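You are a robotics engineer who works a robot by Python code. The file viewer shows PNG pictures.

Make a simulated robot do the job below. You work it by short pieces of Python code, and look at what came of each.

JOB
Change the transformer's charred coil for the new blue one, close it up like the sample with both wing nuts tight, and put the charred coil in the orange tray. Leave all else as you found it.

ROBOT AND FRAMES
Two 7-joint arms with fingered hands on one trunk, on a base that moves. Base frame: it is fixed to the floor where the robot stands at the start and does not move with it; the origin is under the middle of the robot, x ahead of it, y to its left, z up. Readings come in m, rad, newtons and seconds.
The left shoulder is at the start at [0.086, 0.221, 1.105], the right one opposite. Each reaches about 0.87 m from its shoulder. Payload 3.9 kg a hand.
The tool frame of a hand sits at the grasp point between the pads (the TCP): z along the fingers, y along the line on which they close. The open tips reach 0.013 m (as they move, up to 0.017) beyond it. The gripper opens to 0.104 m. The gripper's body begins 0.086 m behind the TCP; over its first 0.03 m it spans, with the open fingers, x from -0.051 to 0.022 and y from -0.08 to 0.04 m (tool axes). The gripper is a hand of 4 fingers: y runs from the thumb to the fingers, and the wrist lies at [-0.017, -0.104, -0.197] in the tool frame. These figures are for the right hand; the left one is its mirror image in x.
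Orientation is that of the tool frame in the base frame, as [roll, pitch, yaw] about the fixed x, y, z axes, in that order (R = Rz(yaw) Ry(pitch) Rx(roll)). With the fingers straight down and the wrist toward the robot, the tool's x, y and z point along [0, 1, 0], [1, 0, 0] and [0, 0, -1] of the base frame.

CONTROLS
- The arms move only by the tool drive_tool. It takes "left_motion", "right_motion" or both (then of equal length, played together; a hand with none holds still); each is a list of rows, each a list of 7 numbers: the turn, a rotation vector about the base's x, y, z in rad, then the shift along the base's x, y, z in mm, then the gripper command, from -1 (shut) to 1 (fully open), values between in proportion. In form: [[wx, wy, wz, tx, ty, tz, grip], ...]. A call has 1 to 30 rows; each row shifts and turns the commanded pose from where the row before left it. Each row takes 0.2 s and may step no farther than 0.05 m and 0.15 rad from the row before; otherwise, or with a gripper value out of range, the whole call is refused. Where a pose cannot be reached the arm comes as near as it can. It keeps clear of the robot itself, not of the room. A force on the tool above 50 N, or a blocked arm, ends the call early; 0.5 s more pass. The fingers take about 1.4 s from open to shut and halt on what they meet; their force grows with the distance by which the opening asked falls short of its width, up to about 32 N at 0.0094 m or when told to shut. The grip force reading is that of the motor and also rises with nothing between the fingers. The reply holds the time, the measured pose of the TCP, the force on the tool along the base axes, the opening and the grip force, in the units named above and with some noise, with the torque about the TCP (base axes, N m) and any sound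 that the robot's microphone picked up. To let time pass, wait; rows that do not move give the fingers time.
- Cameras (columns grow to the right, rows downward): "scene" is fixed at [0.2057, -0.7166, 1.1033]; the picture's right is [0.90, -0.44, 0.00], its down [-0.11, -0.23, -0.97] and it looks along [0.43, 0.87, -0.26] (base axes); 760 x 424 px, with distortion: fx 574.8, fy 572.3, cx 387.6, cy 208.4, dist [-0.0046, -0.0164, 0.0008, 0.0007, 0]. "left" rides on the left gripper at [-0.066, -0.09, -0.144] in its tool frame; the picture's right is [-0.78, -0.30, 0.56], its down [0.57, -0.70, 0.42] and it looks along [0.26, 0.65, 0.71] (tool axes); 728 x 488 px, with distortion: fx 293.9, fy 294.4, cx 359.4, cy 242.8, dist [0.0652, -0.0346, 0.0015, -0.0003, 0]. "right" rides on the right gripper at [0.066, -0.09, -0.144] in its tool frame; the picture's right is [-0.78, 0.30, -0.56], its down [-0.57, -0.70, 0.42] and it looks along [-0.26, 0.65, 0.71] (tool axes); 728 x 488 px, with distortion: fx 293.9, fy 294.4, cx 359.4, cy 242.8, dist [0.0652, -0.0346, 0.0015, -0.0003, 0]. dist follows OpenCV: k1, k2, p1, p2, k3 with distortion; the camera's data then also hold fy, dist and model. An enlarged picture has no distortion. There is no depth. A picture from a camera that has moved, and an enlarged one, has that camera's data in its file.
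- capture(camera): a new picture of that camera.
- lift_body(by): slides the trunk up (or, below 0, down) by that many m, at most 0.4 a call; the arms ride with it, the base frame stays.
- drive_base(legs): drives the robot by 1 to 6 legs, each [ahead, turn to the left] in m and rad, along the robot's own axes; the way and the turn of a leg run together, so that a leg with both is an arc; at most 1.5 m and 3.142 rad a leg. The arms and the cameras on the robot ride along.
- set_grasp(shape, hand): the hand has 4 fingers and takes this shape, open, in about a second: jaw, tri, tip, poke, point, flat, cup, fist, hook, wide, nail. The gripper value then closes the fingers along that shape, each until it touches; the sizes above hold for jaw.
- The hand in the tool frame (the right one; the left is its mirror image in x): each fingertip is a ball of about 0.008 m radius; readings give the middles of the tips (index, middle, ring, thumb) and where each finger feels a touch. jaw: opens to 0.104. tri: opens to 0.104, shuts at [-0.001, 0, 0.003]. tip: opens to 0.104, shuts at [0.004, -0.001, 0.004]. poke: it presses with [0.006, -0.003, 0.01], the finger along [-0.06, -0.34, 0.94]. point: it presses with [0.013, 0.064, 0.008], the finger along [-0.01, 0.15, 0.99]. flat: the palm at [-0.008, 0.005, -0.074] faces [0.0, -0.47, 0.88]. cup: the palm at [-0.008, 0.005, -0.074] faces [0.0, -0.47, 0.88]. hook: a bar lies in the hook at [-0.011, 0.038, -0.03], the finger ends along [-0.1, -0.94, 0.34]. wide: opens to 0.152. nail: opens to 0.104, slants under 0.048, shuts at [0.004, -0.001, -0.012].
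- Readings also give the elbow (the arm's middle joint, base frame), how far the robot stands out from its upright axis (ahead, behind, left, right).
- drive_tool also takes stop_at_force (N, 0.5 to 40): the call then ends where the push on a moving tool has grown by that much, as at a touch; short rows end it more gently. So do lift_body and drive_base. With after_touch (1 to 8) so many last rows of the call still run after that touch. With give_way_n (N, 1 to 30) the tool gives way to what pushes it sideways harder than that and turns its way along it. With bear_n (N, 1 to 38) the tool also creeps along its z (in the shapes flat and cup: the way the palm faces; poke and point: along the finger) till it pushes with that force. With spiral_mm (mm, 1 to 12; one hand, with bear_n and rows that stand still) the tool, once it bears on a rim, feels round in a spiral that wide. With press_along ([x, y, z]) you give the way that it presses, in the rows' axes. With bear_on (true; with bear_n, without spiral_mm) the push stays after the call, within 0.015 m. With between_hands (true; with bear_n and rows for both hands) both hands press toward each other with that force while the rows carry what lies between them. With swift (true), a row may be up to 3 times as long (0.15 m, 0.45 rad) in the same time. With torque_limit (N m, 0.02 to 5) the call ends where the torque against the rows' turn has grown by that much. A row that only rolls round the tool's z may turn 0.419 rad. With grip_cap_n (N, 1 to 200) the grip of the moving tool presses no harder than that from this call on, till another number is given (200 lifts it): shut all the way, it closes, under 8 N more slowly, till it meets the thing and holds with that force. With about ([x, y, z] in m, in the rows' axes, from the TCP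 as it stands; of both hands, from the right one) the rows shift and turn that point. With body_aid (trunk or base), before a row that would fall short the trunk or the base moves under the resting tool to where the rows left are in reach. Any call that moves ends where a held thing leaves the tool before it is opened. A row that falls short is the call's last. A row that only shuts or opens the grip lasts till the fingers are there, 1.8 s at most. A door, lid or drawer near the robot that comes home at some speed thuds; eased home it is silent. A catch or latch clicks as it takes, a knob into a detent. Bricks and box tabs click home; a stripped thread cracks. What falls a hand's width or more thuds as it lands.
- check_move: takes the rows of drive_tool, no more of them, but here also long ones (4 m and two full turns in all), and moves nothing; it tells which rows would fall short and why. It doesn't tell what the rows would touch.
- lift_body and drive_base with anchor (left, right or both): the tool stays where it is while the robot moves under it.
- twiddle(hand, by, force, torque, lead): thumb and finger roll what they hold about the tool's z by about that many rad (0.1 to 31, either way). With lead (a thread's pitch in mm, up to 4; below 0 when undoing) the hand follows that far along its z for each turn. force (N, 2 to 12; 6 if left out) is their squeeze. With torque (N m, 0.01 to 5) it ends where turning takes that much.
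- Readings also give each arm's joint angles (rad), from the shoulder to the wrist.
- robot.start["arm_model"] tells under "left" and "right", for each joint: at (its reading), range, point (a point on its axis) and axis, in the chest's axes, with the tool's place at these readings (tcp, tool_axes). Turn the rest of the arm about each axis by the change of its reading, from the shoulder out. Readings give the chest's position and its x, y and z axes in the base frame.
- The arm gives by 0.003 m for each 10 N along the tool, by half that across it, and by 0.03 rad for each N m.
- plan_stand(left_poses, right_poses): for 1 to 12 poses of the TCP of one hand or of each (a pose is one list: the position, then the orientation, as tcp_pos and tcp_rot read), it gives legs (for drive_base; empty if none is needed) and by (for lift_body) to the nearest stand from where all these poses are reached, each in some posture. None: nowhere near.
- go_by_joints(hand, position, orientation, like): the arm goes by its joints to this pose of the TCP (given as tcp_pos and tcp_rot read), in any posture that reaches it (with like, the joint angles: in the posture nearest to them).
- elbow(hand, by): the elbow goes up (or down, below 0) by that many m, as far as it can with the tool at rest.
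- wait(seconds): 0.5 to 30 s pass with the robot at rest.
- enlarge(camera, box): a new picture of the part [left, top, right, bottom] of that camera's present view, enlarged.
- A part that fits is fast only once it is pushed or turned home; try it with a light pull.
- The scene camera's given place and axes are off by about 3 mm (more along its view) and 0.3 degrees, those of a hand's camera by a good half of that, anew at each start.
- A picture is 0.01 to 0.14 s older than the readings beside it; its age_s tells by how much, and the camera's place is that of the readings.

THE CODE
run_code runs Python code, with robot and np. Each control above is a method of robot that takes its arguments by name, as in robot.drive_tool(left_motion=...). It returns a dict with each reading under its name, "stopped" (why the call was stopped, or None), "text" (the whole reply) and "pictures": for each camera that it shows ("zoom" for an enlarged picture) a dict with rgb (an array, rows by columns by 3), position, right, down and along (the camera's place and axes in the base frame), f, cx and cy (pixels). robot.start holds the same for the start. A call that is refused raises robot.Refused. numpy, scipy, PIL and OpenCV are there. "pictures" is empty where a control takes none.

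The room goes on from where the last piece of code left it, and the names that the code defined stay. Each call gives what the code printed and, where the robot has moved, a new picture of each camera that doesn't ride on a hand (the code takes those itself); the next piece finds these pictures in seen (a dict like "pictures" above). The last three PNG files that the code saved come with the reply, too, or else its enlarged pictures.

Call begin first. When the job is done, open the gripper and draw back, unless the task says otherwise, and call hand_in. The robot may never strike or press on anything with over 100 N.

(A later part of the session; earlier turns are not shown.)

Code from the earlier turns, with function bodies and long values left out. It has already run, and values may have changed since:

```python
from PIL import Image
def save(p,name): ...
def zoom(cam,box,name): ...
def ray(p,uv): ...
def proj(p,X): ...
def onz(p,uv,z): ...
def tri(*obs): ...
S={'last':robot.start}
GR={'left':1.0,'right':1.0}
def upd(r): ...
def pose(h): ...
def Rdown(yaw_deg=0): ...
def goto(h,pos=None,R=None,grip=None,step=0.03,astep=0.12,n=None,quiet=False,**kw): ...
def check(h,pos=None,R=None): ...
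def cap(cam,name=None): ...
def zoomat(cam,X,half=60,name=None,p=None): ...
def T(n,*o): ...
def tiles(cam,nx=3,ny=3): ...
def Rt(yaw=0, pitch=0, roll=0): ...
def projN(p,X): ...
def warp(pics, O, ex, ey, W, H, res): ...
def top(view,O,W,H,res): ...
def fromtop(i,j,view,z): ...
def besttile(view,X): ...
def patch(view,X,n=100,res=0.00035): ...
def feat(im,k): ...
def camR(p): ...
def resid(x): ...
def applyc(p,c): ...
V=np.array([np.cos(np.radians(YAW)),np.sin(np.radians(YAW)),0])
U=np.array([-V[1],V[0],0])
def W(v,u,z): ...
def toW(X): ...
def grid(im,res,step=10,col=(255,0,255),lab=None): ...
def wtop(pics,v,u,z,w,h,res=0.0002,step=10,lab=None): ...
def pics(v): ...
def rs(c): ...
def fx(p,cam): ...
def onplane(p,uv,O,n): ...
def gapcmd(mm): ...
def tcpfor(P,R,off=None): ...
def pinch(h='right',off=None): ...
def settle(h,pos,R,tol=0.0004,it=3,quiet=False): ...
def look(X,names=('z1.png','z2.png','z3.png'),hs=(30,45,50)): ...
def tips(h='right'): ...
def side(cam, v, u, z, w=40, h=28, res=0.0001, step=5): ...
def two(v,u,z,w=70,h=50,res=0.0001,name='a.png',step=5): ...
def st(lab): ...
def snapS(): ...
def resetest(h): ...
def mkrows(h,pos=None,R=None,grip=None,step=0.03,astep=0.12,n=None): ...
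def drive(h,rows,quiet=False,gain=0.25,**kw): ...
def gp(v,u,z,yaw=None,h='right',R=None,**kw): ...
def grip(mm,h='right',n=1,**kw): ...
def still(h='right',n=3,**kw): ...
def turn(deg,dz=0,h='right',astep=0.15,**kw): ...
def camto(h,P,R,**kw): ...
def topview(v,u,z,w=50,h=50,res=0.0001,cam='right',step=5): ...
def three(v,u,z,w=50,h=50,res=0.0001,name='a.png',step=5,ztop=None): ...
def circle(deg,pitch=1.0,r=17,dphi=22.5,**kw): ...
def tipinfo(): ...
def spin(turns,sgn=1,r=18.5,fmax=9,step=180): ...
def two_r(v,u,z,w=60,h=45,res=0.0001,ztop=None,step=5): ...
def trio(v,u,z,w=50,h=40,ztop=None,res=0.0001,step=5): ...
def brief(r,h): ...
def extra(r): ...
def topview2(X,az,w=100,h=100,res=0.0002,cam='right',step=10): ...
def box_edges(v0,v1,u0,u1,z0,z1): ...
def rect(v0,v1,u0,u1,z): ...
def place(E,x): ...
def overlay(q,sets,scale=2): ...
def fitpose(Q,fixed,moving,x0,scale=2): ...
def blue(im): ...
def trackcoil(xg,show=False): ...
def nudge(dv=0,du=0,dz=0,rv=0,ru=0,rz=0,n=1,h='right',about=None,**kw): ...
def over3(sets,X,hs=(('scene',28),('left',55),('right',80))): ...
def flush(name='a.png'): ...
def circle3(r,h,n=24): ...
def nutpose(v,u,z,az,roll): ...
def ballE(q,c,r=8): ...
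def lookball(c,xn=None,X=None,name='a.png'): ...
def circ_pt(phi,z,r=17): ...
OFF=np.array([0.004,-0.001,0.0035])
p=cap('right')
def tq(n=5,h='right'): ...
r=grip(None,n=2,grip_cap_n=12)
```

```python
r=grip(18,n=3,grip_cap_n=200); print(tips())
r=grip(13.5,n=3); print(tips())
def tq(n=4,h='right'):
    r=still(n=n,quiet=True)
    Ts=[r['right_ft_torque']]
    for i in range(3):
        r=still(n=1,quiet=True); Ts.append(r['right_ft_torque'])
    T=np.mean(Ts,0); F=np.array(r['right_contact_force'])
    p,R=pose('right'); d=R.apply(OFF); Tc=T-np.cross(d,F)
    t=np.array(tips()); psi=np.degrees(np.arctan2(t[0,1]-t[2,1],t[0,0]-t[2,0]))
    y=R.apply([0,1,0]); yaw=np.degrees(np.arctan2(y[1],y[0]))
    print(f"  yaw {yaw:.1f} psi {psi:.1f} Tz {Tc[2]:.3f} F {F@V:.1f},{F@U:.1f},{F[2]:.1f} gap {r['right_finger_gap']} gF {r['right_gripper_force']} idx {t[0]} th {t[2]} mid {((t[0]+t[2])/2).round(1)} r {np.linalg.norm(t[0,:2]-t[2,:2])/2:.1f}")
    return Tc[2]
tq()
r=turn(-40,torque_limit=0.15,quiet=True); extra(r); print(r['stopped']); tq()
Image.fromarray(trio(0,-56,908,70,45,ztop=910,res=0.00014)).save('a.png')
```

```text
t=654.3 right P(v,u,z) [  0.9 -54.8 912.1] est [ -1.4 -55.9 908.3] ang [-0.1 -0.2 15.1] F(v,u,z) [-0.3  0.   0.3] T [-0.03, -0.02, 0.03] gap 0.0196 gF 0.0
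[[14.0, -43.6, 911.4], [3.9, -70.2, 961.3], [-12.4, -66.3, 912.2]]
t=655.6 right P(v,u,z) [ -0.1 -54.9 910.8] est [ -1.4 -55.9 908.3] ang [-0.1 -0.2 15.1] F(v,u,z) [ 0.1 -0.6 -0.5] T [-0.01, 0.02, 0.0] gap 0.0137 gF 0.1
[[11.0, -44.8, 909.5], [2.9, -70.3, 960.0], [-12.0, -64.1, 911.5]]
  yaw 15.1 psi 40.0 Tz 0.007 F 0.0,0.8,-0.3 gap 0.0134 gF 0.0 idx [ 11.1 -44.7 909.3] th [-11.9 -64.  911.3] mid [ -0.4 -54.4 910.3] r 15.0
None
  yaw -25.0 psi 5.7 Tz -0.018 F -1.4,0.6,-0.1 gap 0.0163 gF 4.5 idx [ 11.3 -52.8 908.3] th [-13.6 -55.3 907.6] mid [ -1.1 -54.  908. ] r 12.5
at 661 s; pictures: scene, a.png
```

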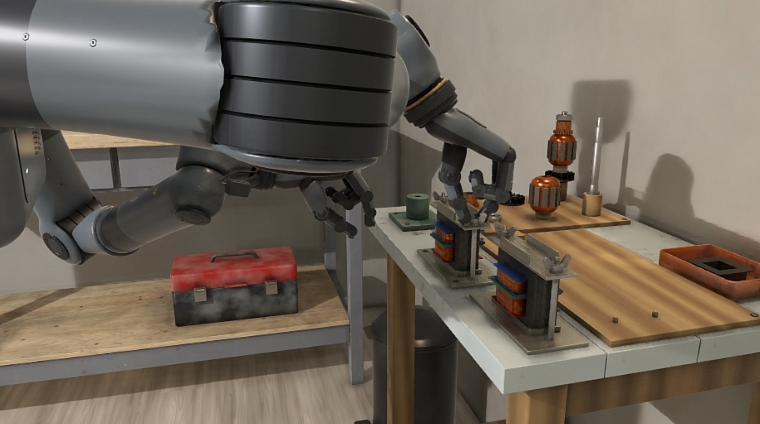

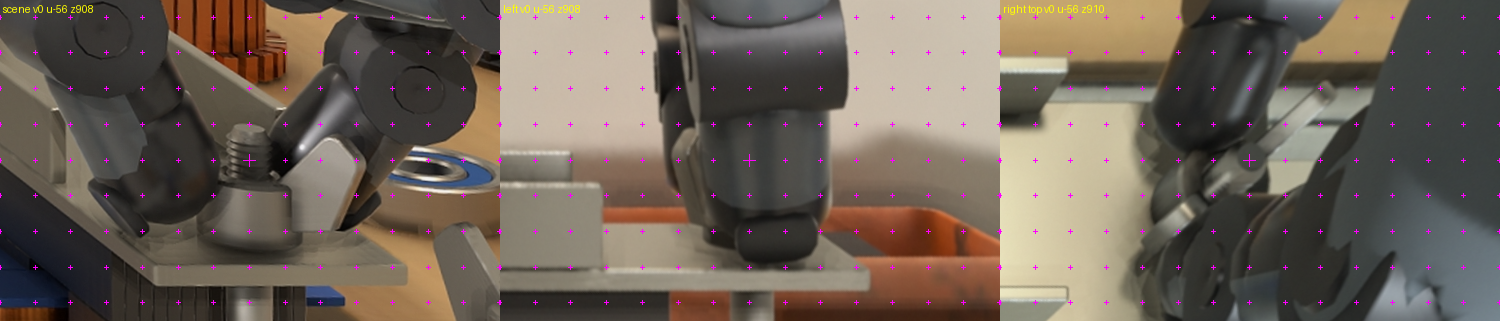

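```python
for i in range(3):
    r=turn(-12,torque_limit=0.2,quiet=True,astep=0.11); extra(r); print(r['stopped']); T=tq()
    if r['stopped'] or T>0.2: break
Image.fromarray(trio(0,-56,908,70,45,ztop=910,res=0.00014)).save('a.png')
```

```text
None
  yaw -37.2 psi -10.1 Tz 0.031 F 0.8,-0.7,0.5 gap 0.012 gF 0.3 idx [ 14.3 -58.1 906.2] th [-15.5 -52.8 908.2] mid [ -0.6 -55.4 907.2] r 15.1
None
  yaw -48.9 psi -18.2 Tz 0.044 F 0.5,0.2,0.6 gap 0.0135 gF 0.6 idx [ 12.6 -60.2 905.7] th [-16.  -50.8 907.5] mid [ -1.7 -55.5 906.6] r 15.1
None
  yaw -60.8 psi -29.0 Tz 0.059 F 0.5,-1.0,0.8 gap 0.0136 gF 0.5 idx [ 11.8 -63.4 906.2] th [-14.5 -48.8 907.8] mid [ -1.3 -56.1 907. ] r 15.0
at 670 s; pictures: scene, a.png
```

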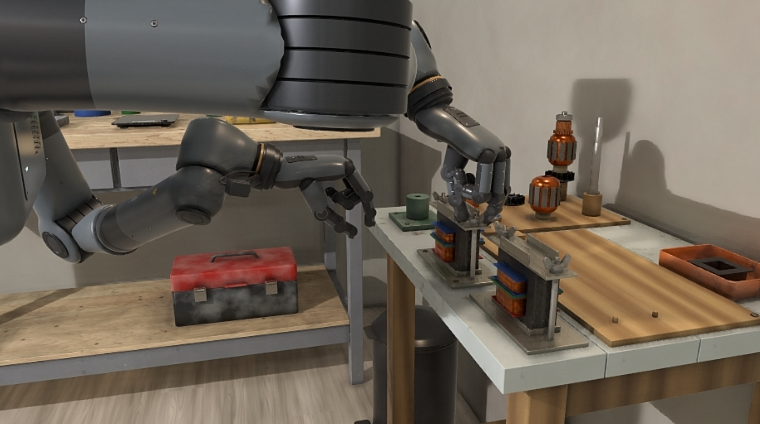

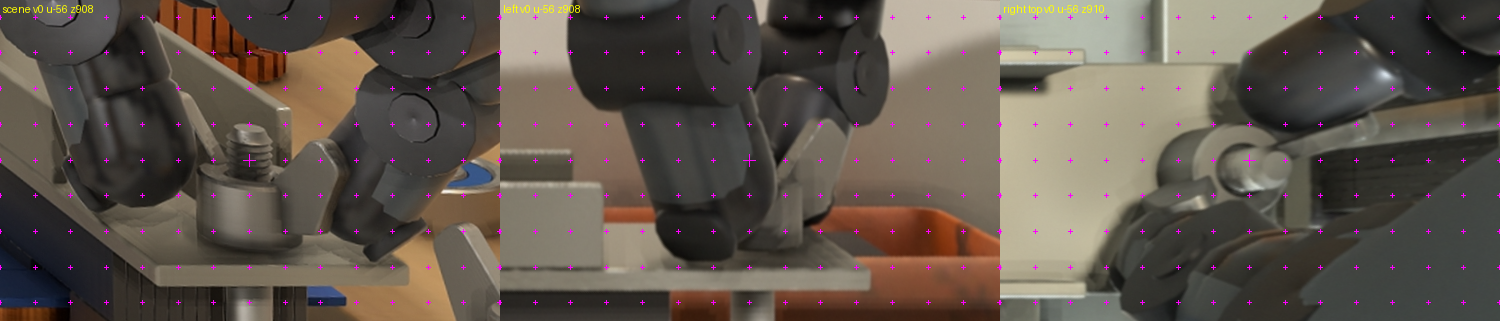

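```python
print(S['last']["right joints allow a turn about the tool's z of"], S['last']['right_elbow'])
for i in range(3):
    r=turn(-12,dz=0.4,torque_limit=0.2,quiet=True,astep=0.11); extra(r); print(r['stopped']); T=tq()
    if r['stopped'] or T>0.2: break
print(S['last']["right joints allow a turn about the tool's z of"], S['last']['right_elbow'])
Image.fromarray(trio(0,-56,908,70,45,ztop=910,res=0.00014)).save('a.png')
```

```text
[1.396, -4.887] [0.3441, -0.3608, 1.1007]
None
  yaw -72.9 psi -41.0 Tz 0.068 F 0.4,0.1,-0.1 gap 0.014 gF 0.3 idx [  9.5 -65.7 906. ] th [-13.2 -46.  907.6] mid [ -1.8 -55.8 906.8] r 15.0
None
  yaw -84.6 psi -53.8 Tz 0.094 F -0.4,1.4,-2.1 gap 0.0137 gF 0.2 idx [  7.9 -69.5 907.3] th [-10.4 -44.5 908.5] mid [ -1.2 -57.  907.9] r 15.5
None
  yaw -96.7 psi -65.8 Tz 0.128 F 2.8,1.6,-3.8 gap 0.0136 gF 0.4 idx [  5.9 -68.7 907.7] th [ -6.8 -40.5 909. ] mid [ -0.4 -54.6 908.4] r 15.5
[0.349, -5.411] [0.3652, -0.3049, 1.1663]
at 678 s; pictures: scene, a.png
```

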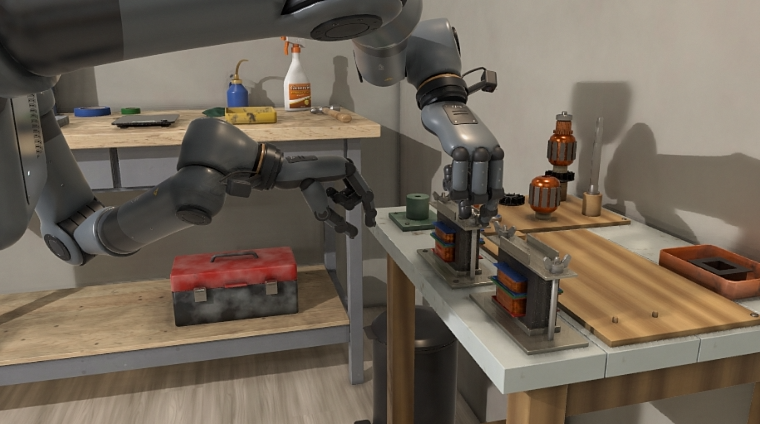

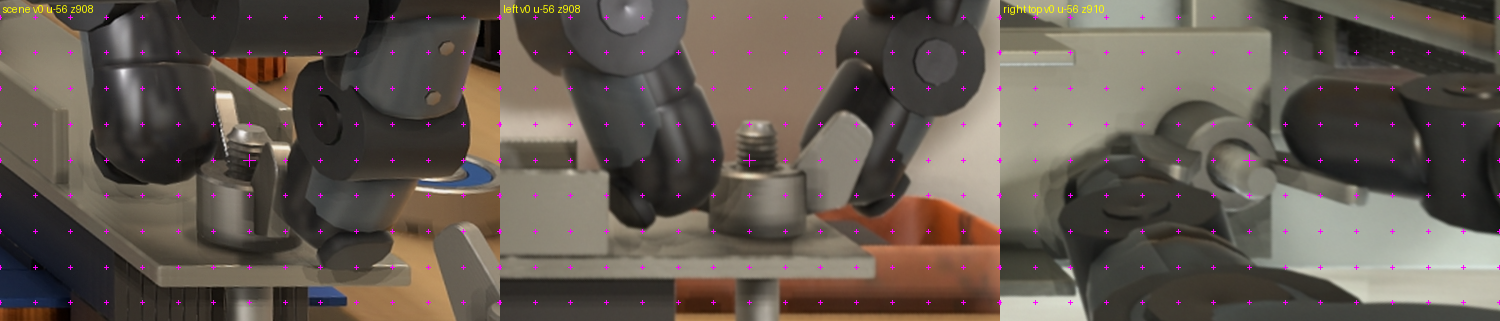

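```python
def liftout(back=18,z=935):
    r=turn(back,quiet=True); r=grip(19,n=3,quiet=True); r=still(n=2,quiet=True)
    w=toW(pinch()); r=nudge(dz=z-w[2],n=3); extra(r)
liftout()
r=gp(0,-56,950,R=Rt(-40,0)); extra(r)
r=gp(0,56,950,R=Rt(38,0)); extra(r); print(r['right_elbow'])
Image.fromarray(np.vstack([trio(0,56,905,50,36,ztop=912),trio(0,-56,905,50,36,ztop=912)])).save('a.png')
```

```text
t=682.0 right P(v,u,z) [ -0.7 -55.9 936.7] est [ -1.7 -56.1 935. ] ang [ -0.1   0.1 -79.2] F(v,u,z) [ 0.5 -0.9 -0.1] T [0.01, 0.0, 0.01] gap 0.0194 gF 0.0
t=683.7 right P(v,u,z) [ -1.1 -56.  950.9] est [ -0.3 -56.  950.2] ang [ -0.2  -0.  -40. ] F(v,u,z) [ 0.4 -0.2 -0.8] T [-0.01, -0.01, 0.02] gap 0.0194 gF 0.1
t=686.5 right P(v,u,z) [  1.7  56.5 951.6] est [  0.4  56.1 950.4] ang [ 0.2 -0.3 37.8] F(v,u,z) [ 0.3  0.2 -1.1] T [-0.01, 0.05, 0.01] gap 0.0194 gF 0.0
[0.3192, -0.375, 1.2017]
at 686 s; pictures: scene, a.png
```

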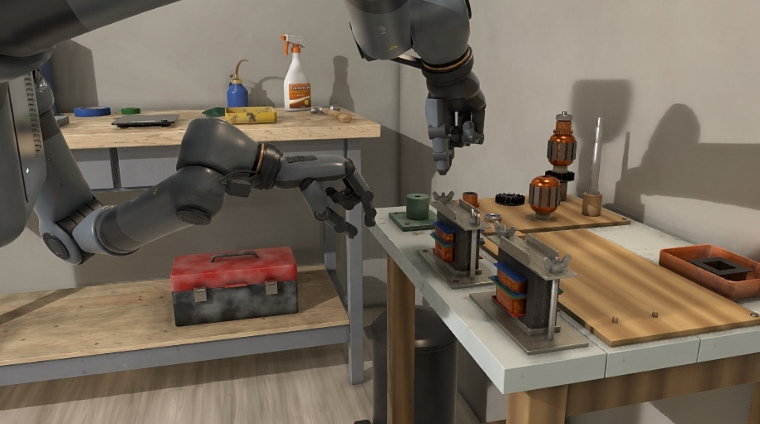

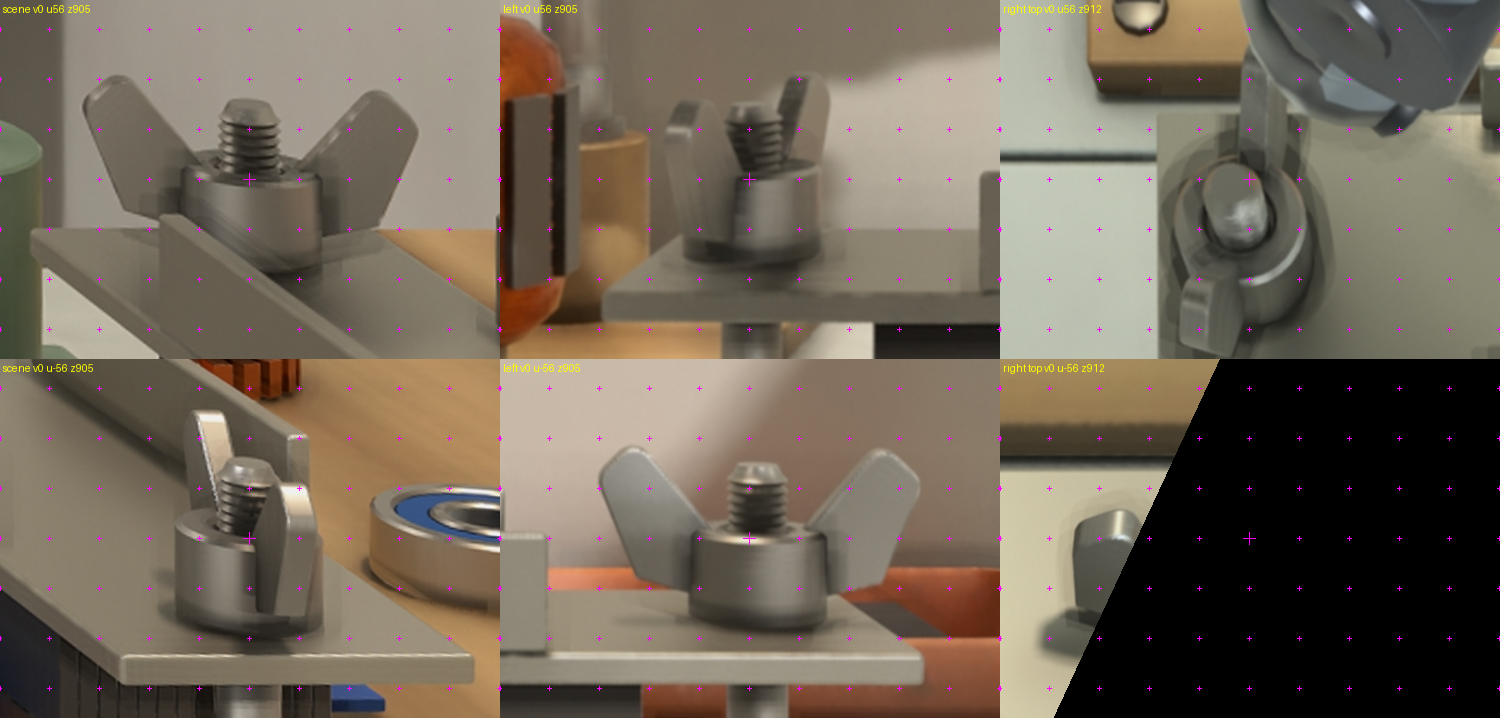

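```python
r=gp(-0.5,56,922,R=Rt(38,0)); print(tips())
r=gp(-0.5,56,908.8,R=Rt(38,0),stop_at_force=4); print(tips()); extra(r)
im1=trio(0,56,908,70,45,ztop=910,res=0.00014)
r=grip(14.5,n=3,quiet=True); tq()
r=turn(-36,torque_limit=0.15,quiet=True); extra(r); print(r['stopped']); tq()
Image.fromarray(np.vstack([im1,trio(0,56,908,70,45,ztop=910,res=0.00014)])).save('a.png')
```

```text
t=687.1 right P(v,u,z) [ -1.6  58.  926.1] est [ -0.8  56.5 923. ] ang [-0.1  0.3 37.8] F(v,u,z) [ 0.4 -0.4  0.2] T [-0.04, 0.01, 0.0] gap 0.0195 gF 0.0
[[6.7, 74.0, 926.0], [7.8, 46.7, 975.6], [-10.8, 42.3, 926.8]]
t=688.1 right P(v,u,z) [ -3.2  56.6 910.3] est [ -1.2  56.1 909.2] ang [-0.1  0.3 37.8] F(v,u,z) [-0.8  0.6  1.3] T [0.01, 0.01, 0.01] gap 0.0195 gF 0.1
[[5.1, 72.6, 910.2], [6.2, 45.2, 959.8], [-12.4, 40.9, 911.0]]
  yaw 37.8 psi 62.5 Tz 0.002 F 1.1,0.1,-0.1 gap 0.0157 gF 0.0 idx [  4.2  70.9 908.5] th [-10.9  41.9 912.2] mid [ -3.4  56.4 910.4] r 16.3
None
  yaw 1.9 psi 26.7 Tz -0.006 F -0.3,0.0,-0.7 gap 0.0157 gF 0.0 idx [ 14.8  63.  905.9] th [-14.4  48.3 909.4] mid [  0.2  55.6 907.6] r 16.3
at 695 s; pictures: scene, a.png
```

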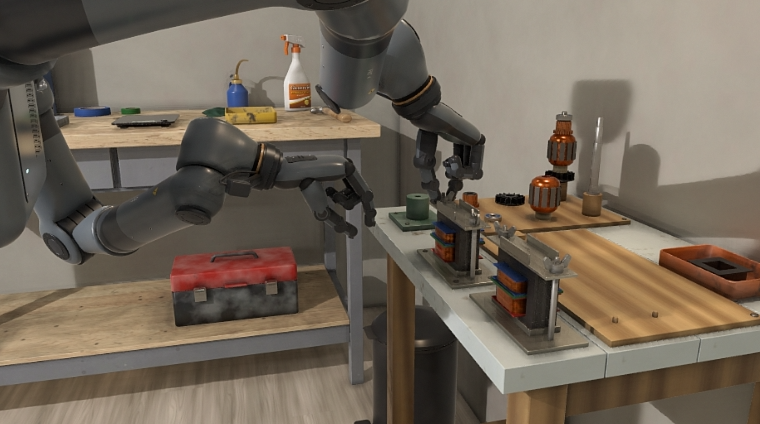

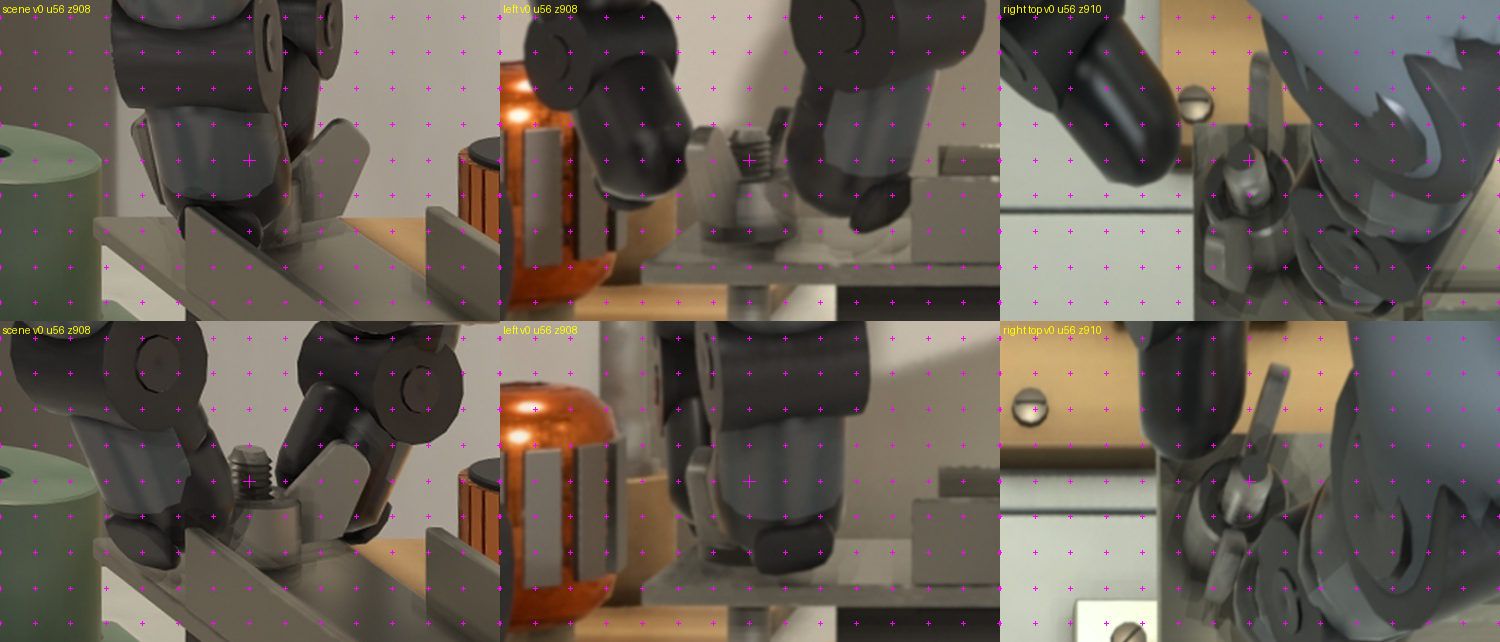

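```python
r=nudge(dz=0.7,quiet=True)
r=grip(12,n=3,quiet=True); tq()
for i in range(4):
    r=turn(-14,dz=0.1,torque_limit=0.2,quiet=True,astep=0.125); extra(r); print(r['stopped']); T=tq()
    if r['stopped'] or T>0.2: break
print(S['last']["right joints allow a turn about the tool's z of"], S['last']['right_elbow'])
Image.fromarray(trio(0,56,908,70,45,ztop=910,res=0.00014)).save('a.png')
```

```text
yaw 1.9 psi 32.7 Tz 0.010 F 1.0,-0.6,1.1 gap 0.0135 gF 3.5 idx [  9.5  62.8 908. ] th [-12.6  48.6 910.1] mid [ -1.5  55.7 909. ] r 13.1
None
  yaw -12.0 psi 15.9 Tz 0.074 F -0.1,2.5,0.9 gap 0.0108 gF 1.1 idx [ 11.9  60.4 907.4] th [-14.5  52.9 909.1] mid [ -1.3  56.6 908.2] r 13.7
None
  yaw -26.0 psi 1.4 Tz 0.082 F 0.4,2.1,0.1 gap 0.0109 gF 1.1 idx [ 14.1  55.8 909.4] th [-14.3  55.1 910.8] mid [ -0.1  55.4 910.1] r 14.2
None
  yaw -40.3 psi -10.1 Tz 0.084 F 1.2,2.7,1.8 gap 0.0109 gF 0.2 idx [ 12.4  52.  908.4] th [-15.8  57.  909.1] mid [ -1.7  54.5 908.8] r 14.3
None
  yaw -54.2 psi -21.6 Tz 0.116 F 2.0,2.8,0.1 gap 0.0109 gF 0.5 idx [ 11.2  49.9 908.1] th [-16.1  60.7 909. ] mid [ -2.5  55.3 908.6] r 14.7
[1.222, -3.491] [0.3711, -0.2644, 1.1788]
at 710 s; pictures: scene, a.png
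```

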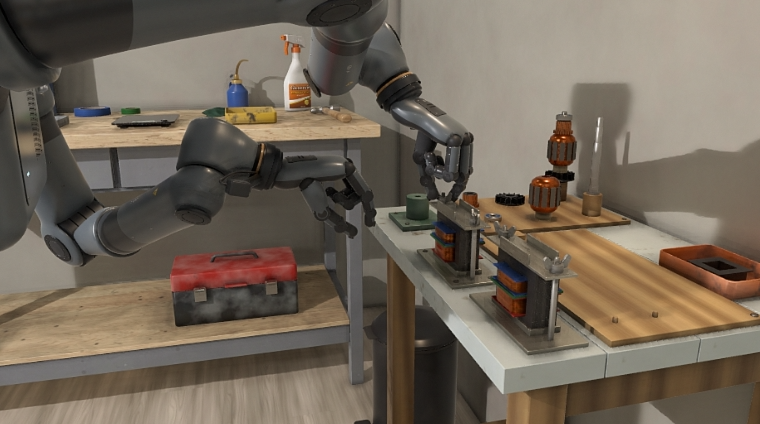

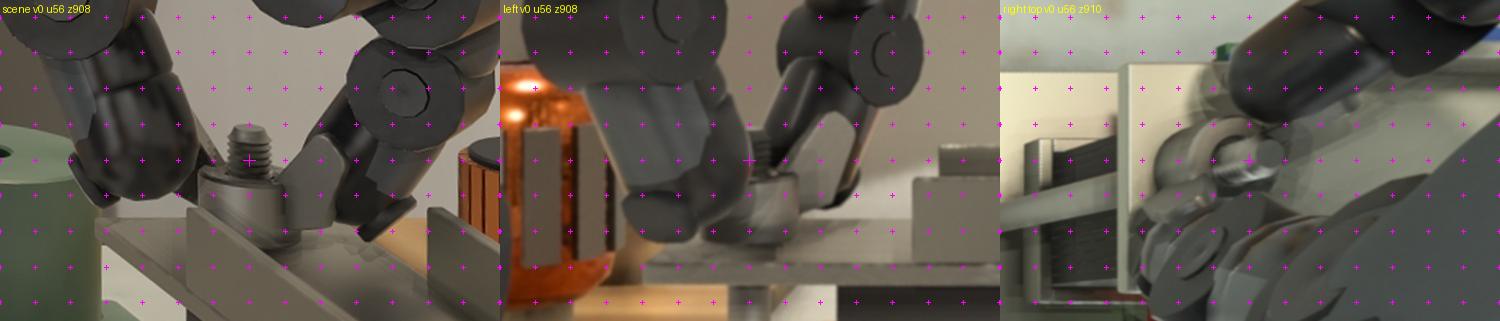

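```python
for i in range(4):
    r=turn(-13,dz=0.0,torque_limit=0.2,quiet=True,astep=0.125); extra(r); print(r['stopped']); T=tq()
    if r['stopped'] or T>0.25: break
print(S['last']["right joints allow a turn about the tool's z of"], S['last']['right_elbow'])
Image.fromarray(trio(0,56,908,70,45,ztop=910,res=0.00014)).save('a.png')
```

```text
None
  yaw -67.0 psi -35.3 Tz 0.097 F 1.9,0.5,-0.2 gap 0.0109 gF 0.5 idx [ 11.6  47.  909.9] th [-13.3  64.6 910.4] mid [ -0.9  55.8 910.2] r 15.2
None
  yaw -80.0 psi -48.2 Tz 0.133 F 3.2,1.2,0.9 gap 0.0109 gF 0.6 idx [  8.3  45.  909. ] th [-12.   67.7 909.5] mid [ -1.8  56.4 909.2] r 15.2
None
  yaw -93.2 psi -62.7 Tz 0.151 F 4.7,0.9,0.7 gap 0.0112 gF 0.7 idx [  5.2  43.1 909.2] th [ -8.5  69.6 909.2] mid [ -1.6  56.4 909.2] r 14.9
None
  yaw -106.2 psi -74.4 Tz 0.167 F 4.3,0.7,0.7 gap 0.0112 gF 0.8 idx [  2.3  41.9 909.2] th [ -5.8  70.9 909.9] mid [ -1.8  56.4 909.6] r 15.1
[0.349, -2.443] [0.3666, -0.1513, 1.1841]
at 721 s; pictures: scene, a.png
```

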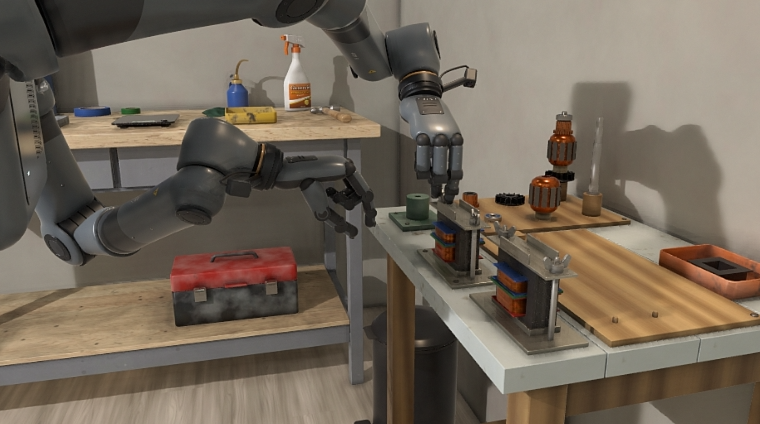

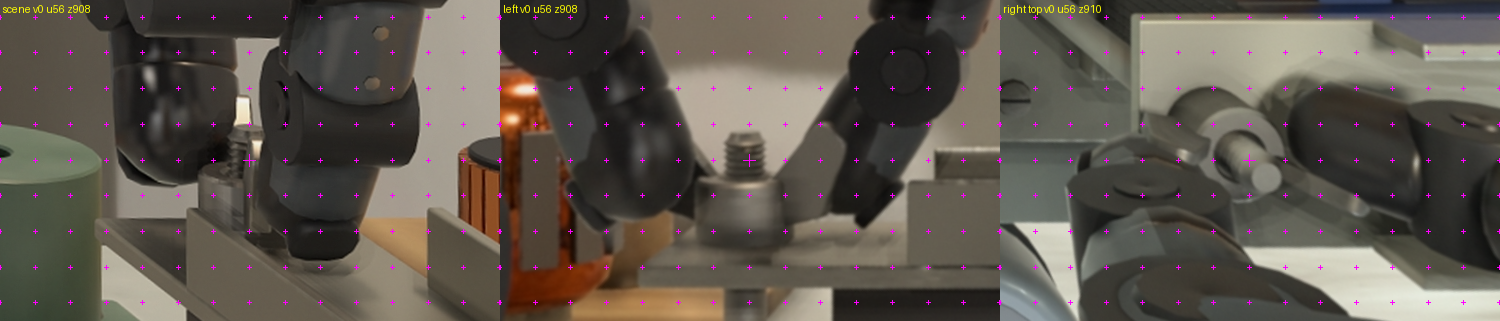

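```python
r=turn(-10,dz=0.0,torque_limit=0.2,quiet=True,astep=0.1); extra(r); print(r['stopped']); T=tq()
liftout(back=22)
r=gp(0,56,955,R=Rt(-30,0)); extra(r)
r=gp(0,-56,955,R=Rt(30,0)); extra(r); print(r['right_elbow'], r["right joints allow a turn about the tool's z of"])
print(check('right',tcpfor(W(0,-56,950),Rt(110,0)),Rt(110,0)))
Image.fromarray(np.vstack([trio(0,56,905,50,36,ztop=912),trio(0,-56,905,50,36,ztop=912)])).save('a.png')
```

```text
None
  yaw -116.1 psi -84.5 Tz 0.160 F 5.0,-0.1,0.9 gap 0.0111 gF 0.6 idx [ -0.2  41.3 908.7] th [ -3.1  71.3 909.6] mid [ -1.6  56.3 909.2] r 15.1
t=727.3 right P(v,u,z) [ -1.5  58.2 935. ] est [ -2.2  56.4 935.1] ang [  0.1   0.  -94.5] F(v,u,z) [ 0.3  0.4 -0.2] T [0.01, -0.02, -0.03] gap 0.0191 gF 0.0
t=729.8 right P(v,u,z) [  2.2  56.4 955.2] est [  0.5  56.1 955. ] ang [ -0.2  -0.3 -29.7] F(v,u,z) [0.1 0.4 0.4] T [0.03, -0.02, -0.01] gap 0.0191 gF 0.0
t=731.9 right P(v,u,z) [  0.9 -56.8 954.5] est [  0.2 -56.2 954.9] ang [ 0.3 -0.4 29.9] F(v,u,z) [-0.8 -0.4 -0.4] T [0.04, -0.02, 0.03] gap 0.0191 gF 0.0
[0.2502, -0.414, 1.2585] [3.142, -2.269]
every row is in reach
right fingertips at the last pose, as now bent (base frame): [[0.596, -0.133, 0.95], [0.621, -0.146, 1.0], [0.64, -0.143, 1.008], [0.617, -0.164, 0.951]]
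None
at 732 s; pictures: scene, a.png
```

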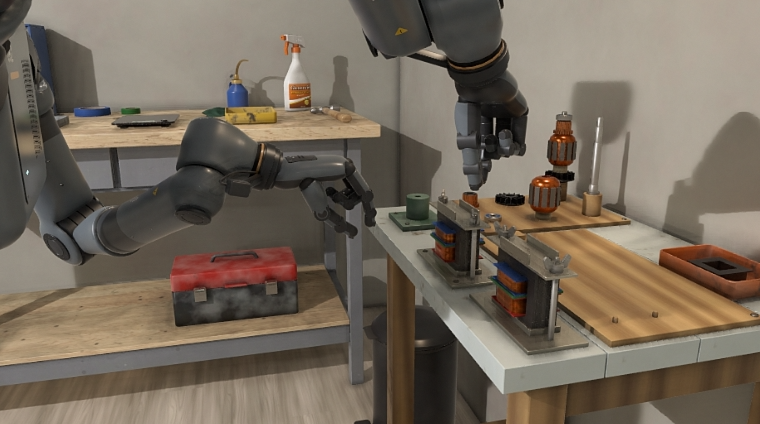

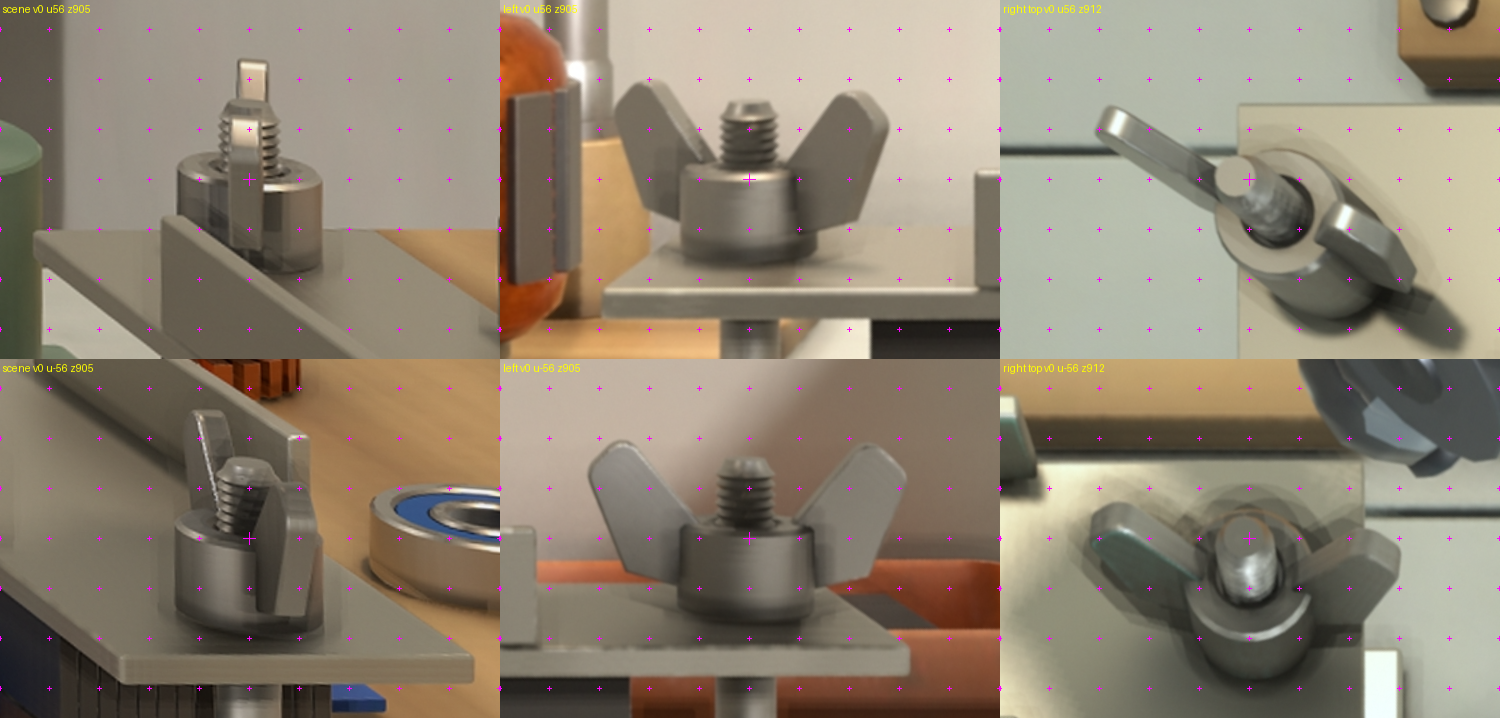

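```python
r=gp(0,-56,955,R=Rt(115,0)); extra(r); print(r['right_elbow'], r["right joints allow a turn about the tool's z of"])
r=gp(-0.5,-56,925,R=Rt(115,0),stop_at_force=4); print(tips())
Image.fromarray(trio(0,-56,915,80,50,ztop=912,res=0.00016)).save('a.png')
```

```text
t=734.9 right P(v,u,z) [  0.9 -57.5 953.4] est [  0.2 -56.4 954.6] ang [ -0.3  -0.  115.1] F(v,u,z) [ 0.8 -0.6 -0.2] T [0.0, -0.01, 0.0] gap 0.0191 gF 0.0
[0.3409, -0.3566, 1.1806] [4.538, -0.873]
t=736.6 right P(v,u,z) [ -0.6 -57.2 924.2] est [ -0.5 -56.3 924.8] ang [ -0.3  -0.  115. ] F(v,u,z) [0.  0.3 0. ] T [0.03, -0.01, 0.03] gap 0.0191 gF 0.0
[[-14.2, -44.5, 923.4], [12.9, -50.7, 973.0], [14.0, -68.6, 924.3]]
at 737 s; pictures: scene, a.png
```

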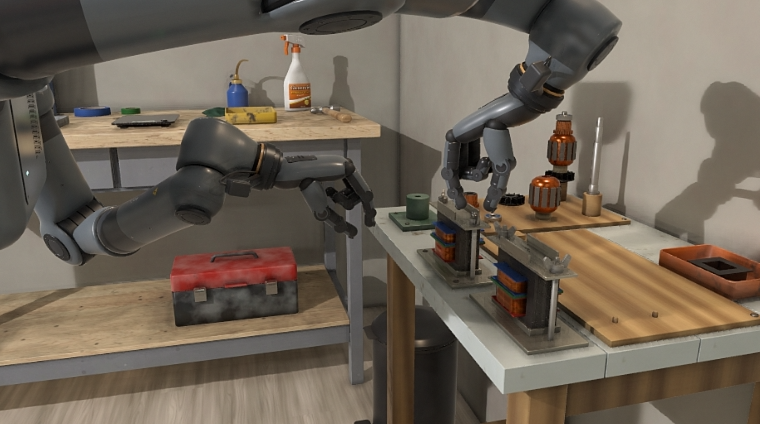

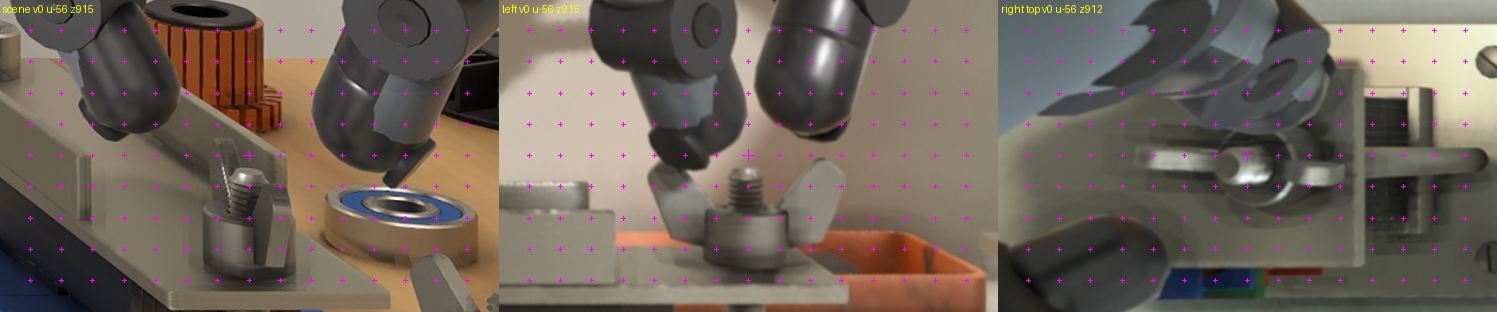

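```python
r=gp(-0.3,-55.5,909.2,R=Rt(115,0),stop_at_force=4); print(tips()); extra(r)
if not r['stopped']:
    r=grip(14.5,n=3,quiet=True); r=grip(11.5,n=3,quiet=True); tq()
    for i in range(4):
        r=turn(-14,dz=0.0,torque_limit=0.25,quiet=True,astep=0.125); extra(r); print(r['stopped']); T=tq()
        if r['stopped'] or T>0.23: break
Image.fromarray(trio(0,-56,908,70,45,ztop=910,res=0.00014)).save('a.png')
```

```text
t=737.8 right P(v,u,z) [ -0.8 -54.7 911.3] est [ -0.4 -55.3 909.7] ang [  0.3   0.3 114.9] F(v,u,z) [ 0.2  0.1 -0.6] T [0.01, -0.01, 0.05] gap 0.0191 gF 0.1
[[-14.3, -41.9, 910.5], [13.0, -47.6, 959.9], [13.8, -66.1, 911.5]]
  yaw 114.9 psi 141.1 Tz -0.005 F 0.1,0.1,0.1 gap 0.0153 gF 0.2 idx [-11.9 -45.4 910.9] th [ 11.4 -64.2 913.5] mid [ -0.2 -54.8 912.2] r 15.0
None
  yaw 101.0 psi 127.0 Tz -0.004 F 0.2,-1.0,0.6 gap 0.0153 gF 0.0 idx [ -8.8 -42.8 909.5] th [  9.2 -66.7 912. ] mid [  0.2 -54.8 910.8] r 15.0
None
  yaw 87.1 psi 116.9 Tz 0.086 F -2.7,0.6,0.6 gap 0.0118 gF 0.8 idx [ -7.1 -41.6 910.2] th [  6.5 -68.4 912. ] mid [ -0.3 -55.  911.1] r 15.0
None
  yaw 73.2 psi 104.9 Tz 0.163 F -3.1,0.9,1.2 gap 0.0099 gF 0.5 idx [ -3.6 -40.8 908.4] th [  3.9 -68.9 910.1] mid [  0.1 -54.8 909.2] r 14.5
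None
  yaw 59.4 psi 92.1 Tz 0.175 F -3.3,0.4,0.8 gap 0.0094 gF 0.5 idx [  0.8 -39.9 908.4] th [  1.9 -69.5 910. ] mid [  1.4 -54.7 909.2] r 14.8
at 752 s; pictures: scene, a.png
```

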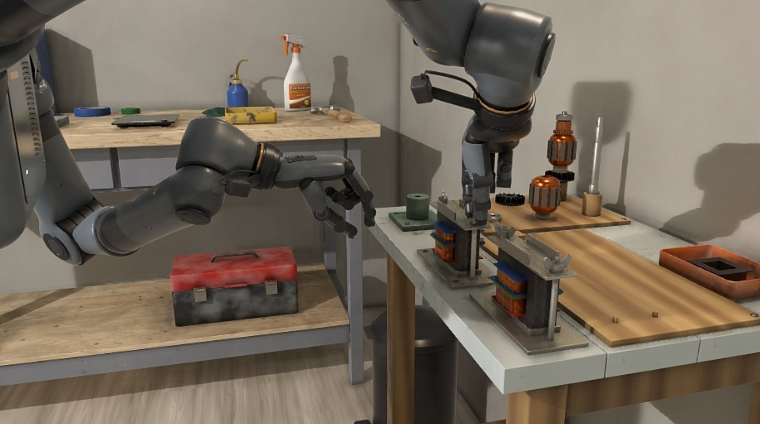

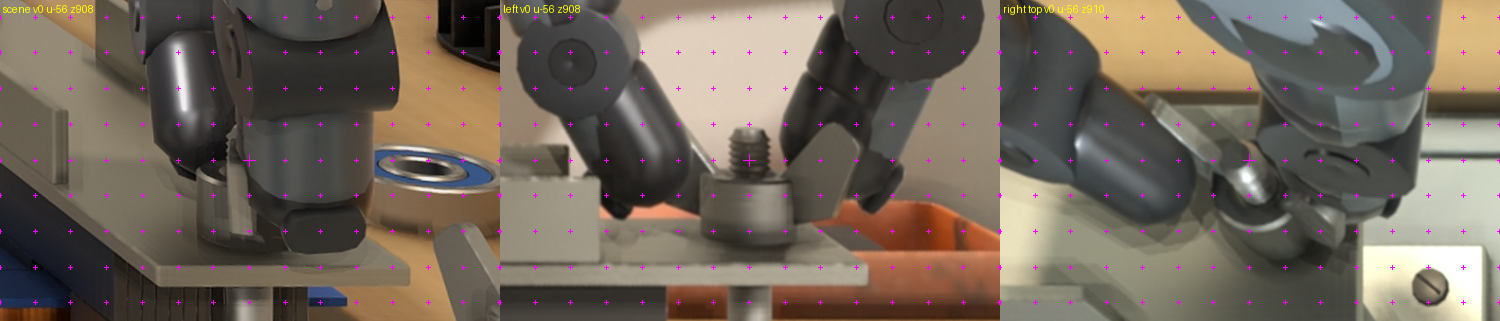

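```python
for i in range(4):
    r=turn(-13,dz=0.0,torque_limit=0.15,quiet=True,astep=0.125); extra(r); print(r['stopped']); T=tq()
    if r['stopped'] or T>0.245: break
Image.fromarray(trio(0,-56,908,70,45,ztop=910,res=0.00014)).save('a.png')
```

```text
None
  yaw 46.7 psi 79.5 Tz 0.200 F 0.3,1.8,2.6 gap 0.0094 gF 0.1 idx [  1.7 -41.  908. ] th [ -3.7 -70.2 909.6] mid [ -1.  -55.6 908.8] r 14.8
None
  yaw 33.4 psi 68.1 Tz 0.215 F 1.9,2.5,1.6 gap 0.0092 gF 0.9 idx [  5.7 -42.4 908.5] th [ -5.5 -70.3 911.6] mid [  0.1 -56.4 910. ] r 15.0
None
  yaw 20.5 psi 55.5 Tz 0.226 F -0.9,1.3,1.6 gap 0.0092 gF 0.2 idx [  9.  -43.8 908.6] th [ -7.7 -68.1 910.4] mid [  0.6 -56.  909.5] r 14.7
None
  yaw 7.3 psi 42.2 Tz 0.239 F -0.8,3.2,-0.7 gap 0.0091 gF 0.5 idx [ 11.8 -46.6 908.5] th [-10.  -66.4 910.5] mid [  0.9 -56.5 909.5] r 14.7
at 763 s; pictures: scene, a.png
```

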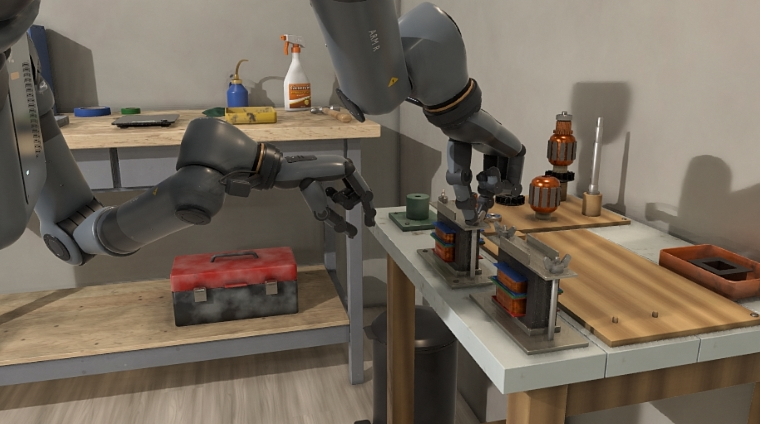

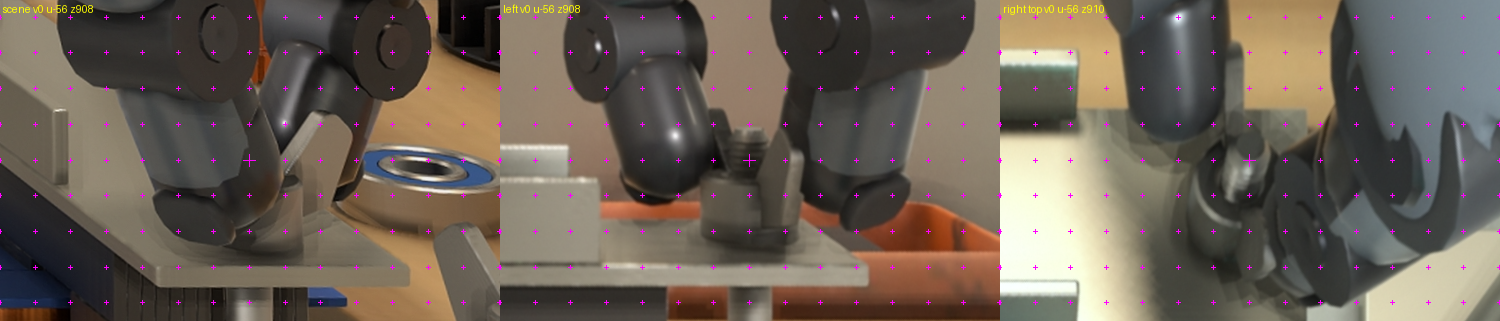

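```python
r=turn(-6,dz=0.0,torque_limit=0.15,quiet=True,astep=0.125); extra(r); T=tq()
liftout(back=24)
r=gp(0,-56,955,R=Rt(60,0)); extra(r)
check('right',tcpfor(W(0,56,955),Rt(100,0)),Rt(100,0))
r=gp(0,56,955,R=Rt(100,0)); extra(r); print(r['right_elbow'], r["right joints allow a turn about the tool's z of"])
r=gp(-0.5,56.5,925,R=Rt(100,0),stop_at_force=4); print(tips()); extra(r)
Image.fromarray(np.vstack([trio(0,56,915,80,50,ztop=912,res=0.00016),trio(0,-56,905,50,36,ztop=912)])).save('a.png')
```

```text
yaw 1.3 psi 36.4 Tz 0.243 F 1.5,4.1,-0.1 gap 0.0092 gF 0.2 idx [ 12.6 -47.1 909.7] th [-11.1 -64.6 911.7] mid [  0.8 -55.8 910.7] r 14.7
t=769.4 right P(v,u,z) [  1.  -55.2 933.2] est [ -0.3 -54.8 934.9] ang [ 0.2  0.  25.1] F(v,u,z) [-0.6 -0.3 -0.7] T [-0.01, -0.02, 0.03] gap 0.02 gF 0.0
t=771.0 right P(v,u,z) [ -0.9 -55.7 955.5] est [ -0.2 -55.9 955.1] ang [-0.   0.  59.8] F(v,u,z) [-0.2 -0.4 -0.4] T [-0.03, 0.01, 0.0] gap 0.0198 gF 0.0
every row is in reach
right fingertips at the last pose, as now bent (base frame): [[0.62, -0.023, 0.955], [0.643, -0.041, 1.005], [0.662, -0.04, 1.013], [0.634, -0.056, 0.956]]
t=772.8 right P(v,u,z) [  0.7  53.4 954.8] est [  0.2  55.3 955. ] ang [ 0.3  0.1 99.7] F(v,u,z) [0.1 1.  0.8] T [0.02, 0.0, 0.02] gap 0.0198 gF 0.1
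[0.3599, -0.3047, 1.1861] [2.618, -0.524]
t=774.4 right P(v,u,z) [  3.1  54.5 927.4] est [  0.4  56.  925.6] ang [ 0.2  0.2 99.9] F(v,u,z) [0.5 0.3 0.5] T [-0.01, -0.01, -0.01] gap 0.0198 gF 0.1
[[-7.3, 70.0, 926.1], [18.4, 57.6, 976.5], [13.3, 40.2, 928.9]]
Traceback (most recent call last):
  File "code137", line 7, in <module>
    Image.fromarray(np.vstack([trio(0,56,915,80,50,ztop=912,res=0.00016),trio(0,-56,905,50,36,ztop=912)])).save('a.png')
                    ~~~~~~~~~^^^^^^^^^^^^^^^^^^^^^^^^^^^^^^^^^^^^^^^^^^^^^^^^^^^^^^^^^^^^^^^^^^^^^^^^^^^^
ValueError: all the input array dimensions except for the concatenation axis must match exactly, but along dimension 1, the array at index 0 has size 1497 and the array at index 1 has size 1500
at 774 s; pictures: scene, 1803_zoom.png, 1805_zoom.png, 1807_zoom.png
```

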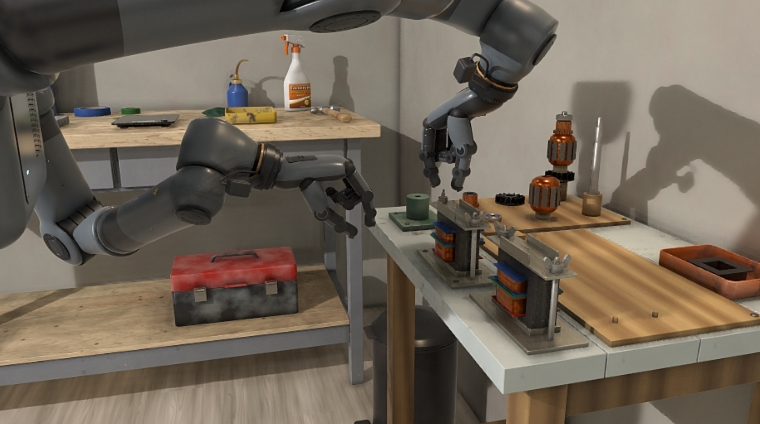

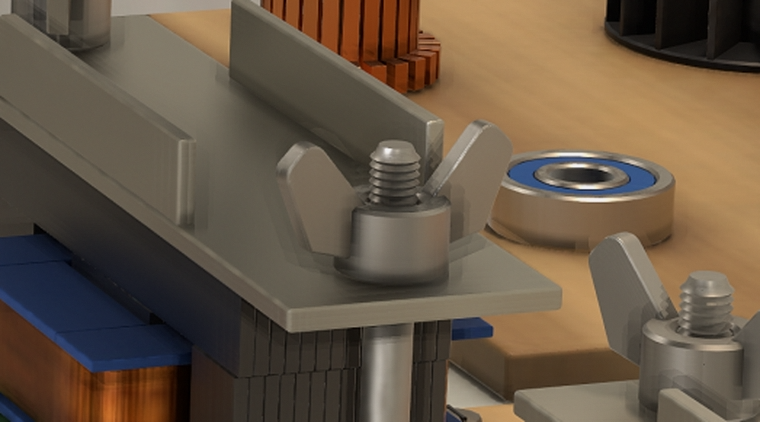

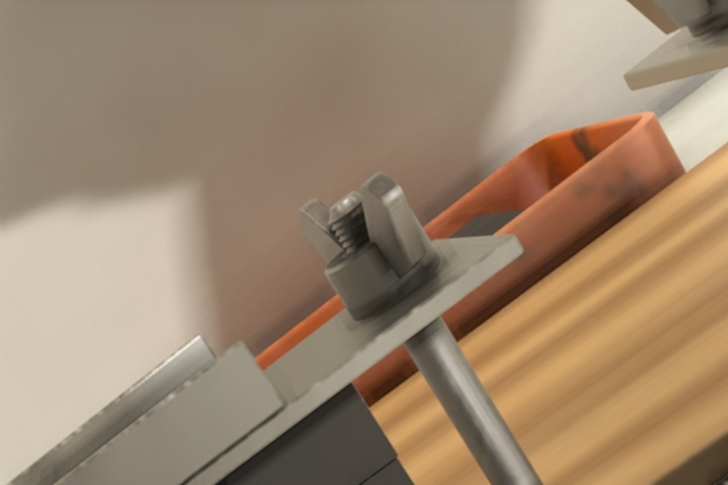

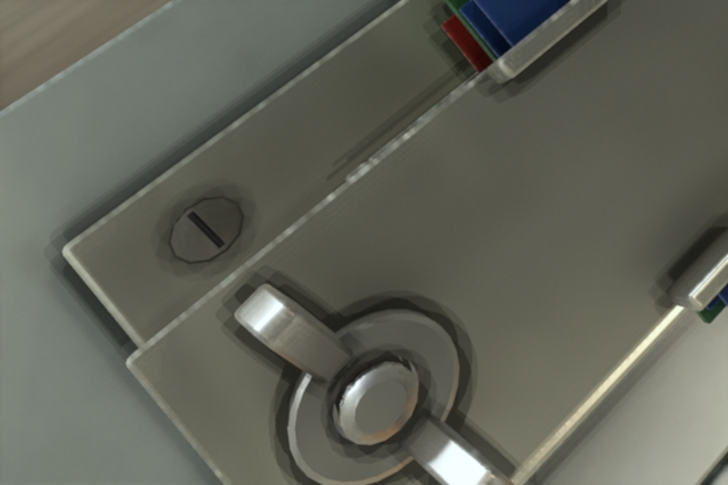

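```python
r=grip(15,n=3,quiet=True)
r=gp(-1,56.5,922,R=Rt(98,0),stop_at_force=4); print(tips()); extra(r)
Image.fromarray(trio(0,56,915,80,50,ztop=912,res=0.00016)).save('a.png')
```

```text
t=776.1 right P(v,u,z) [ -0.9  55.8 923. ] est [ -1.   56.3 922.2] ang [-0.1 -0.3 97.9] F(v,u,z) [ 0.1 -0.1  0.2] T [-0.02, 0.02, -0.01] gap 0.0153 gF 0.0
[[-9.5, 68.9, 922.5], [14.5, 57.8, 972.7], [7.9, 43.0, 925.0]]
at 776 s; pictures: scene, a.png
```

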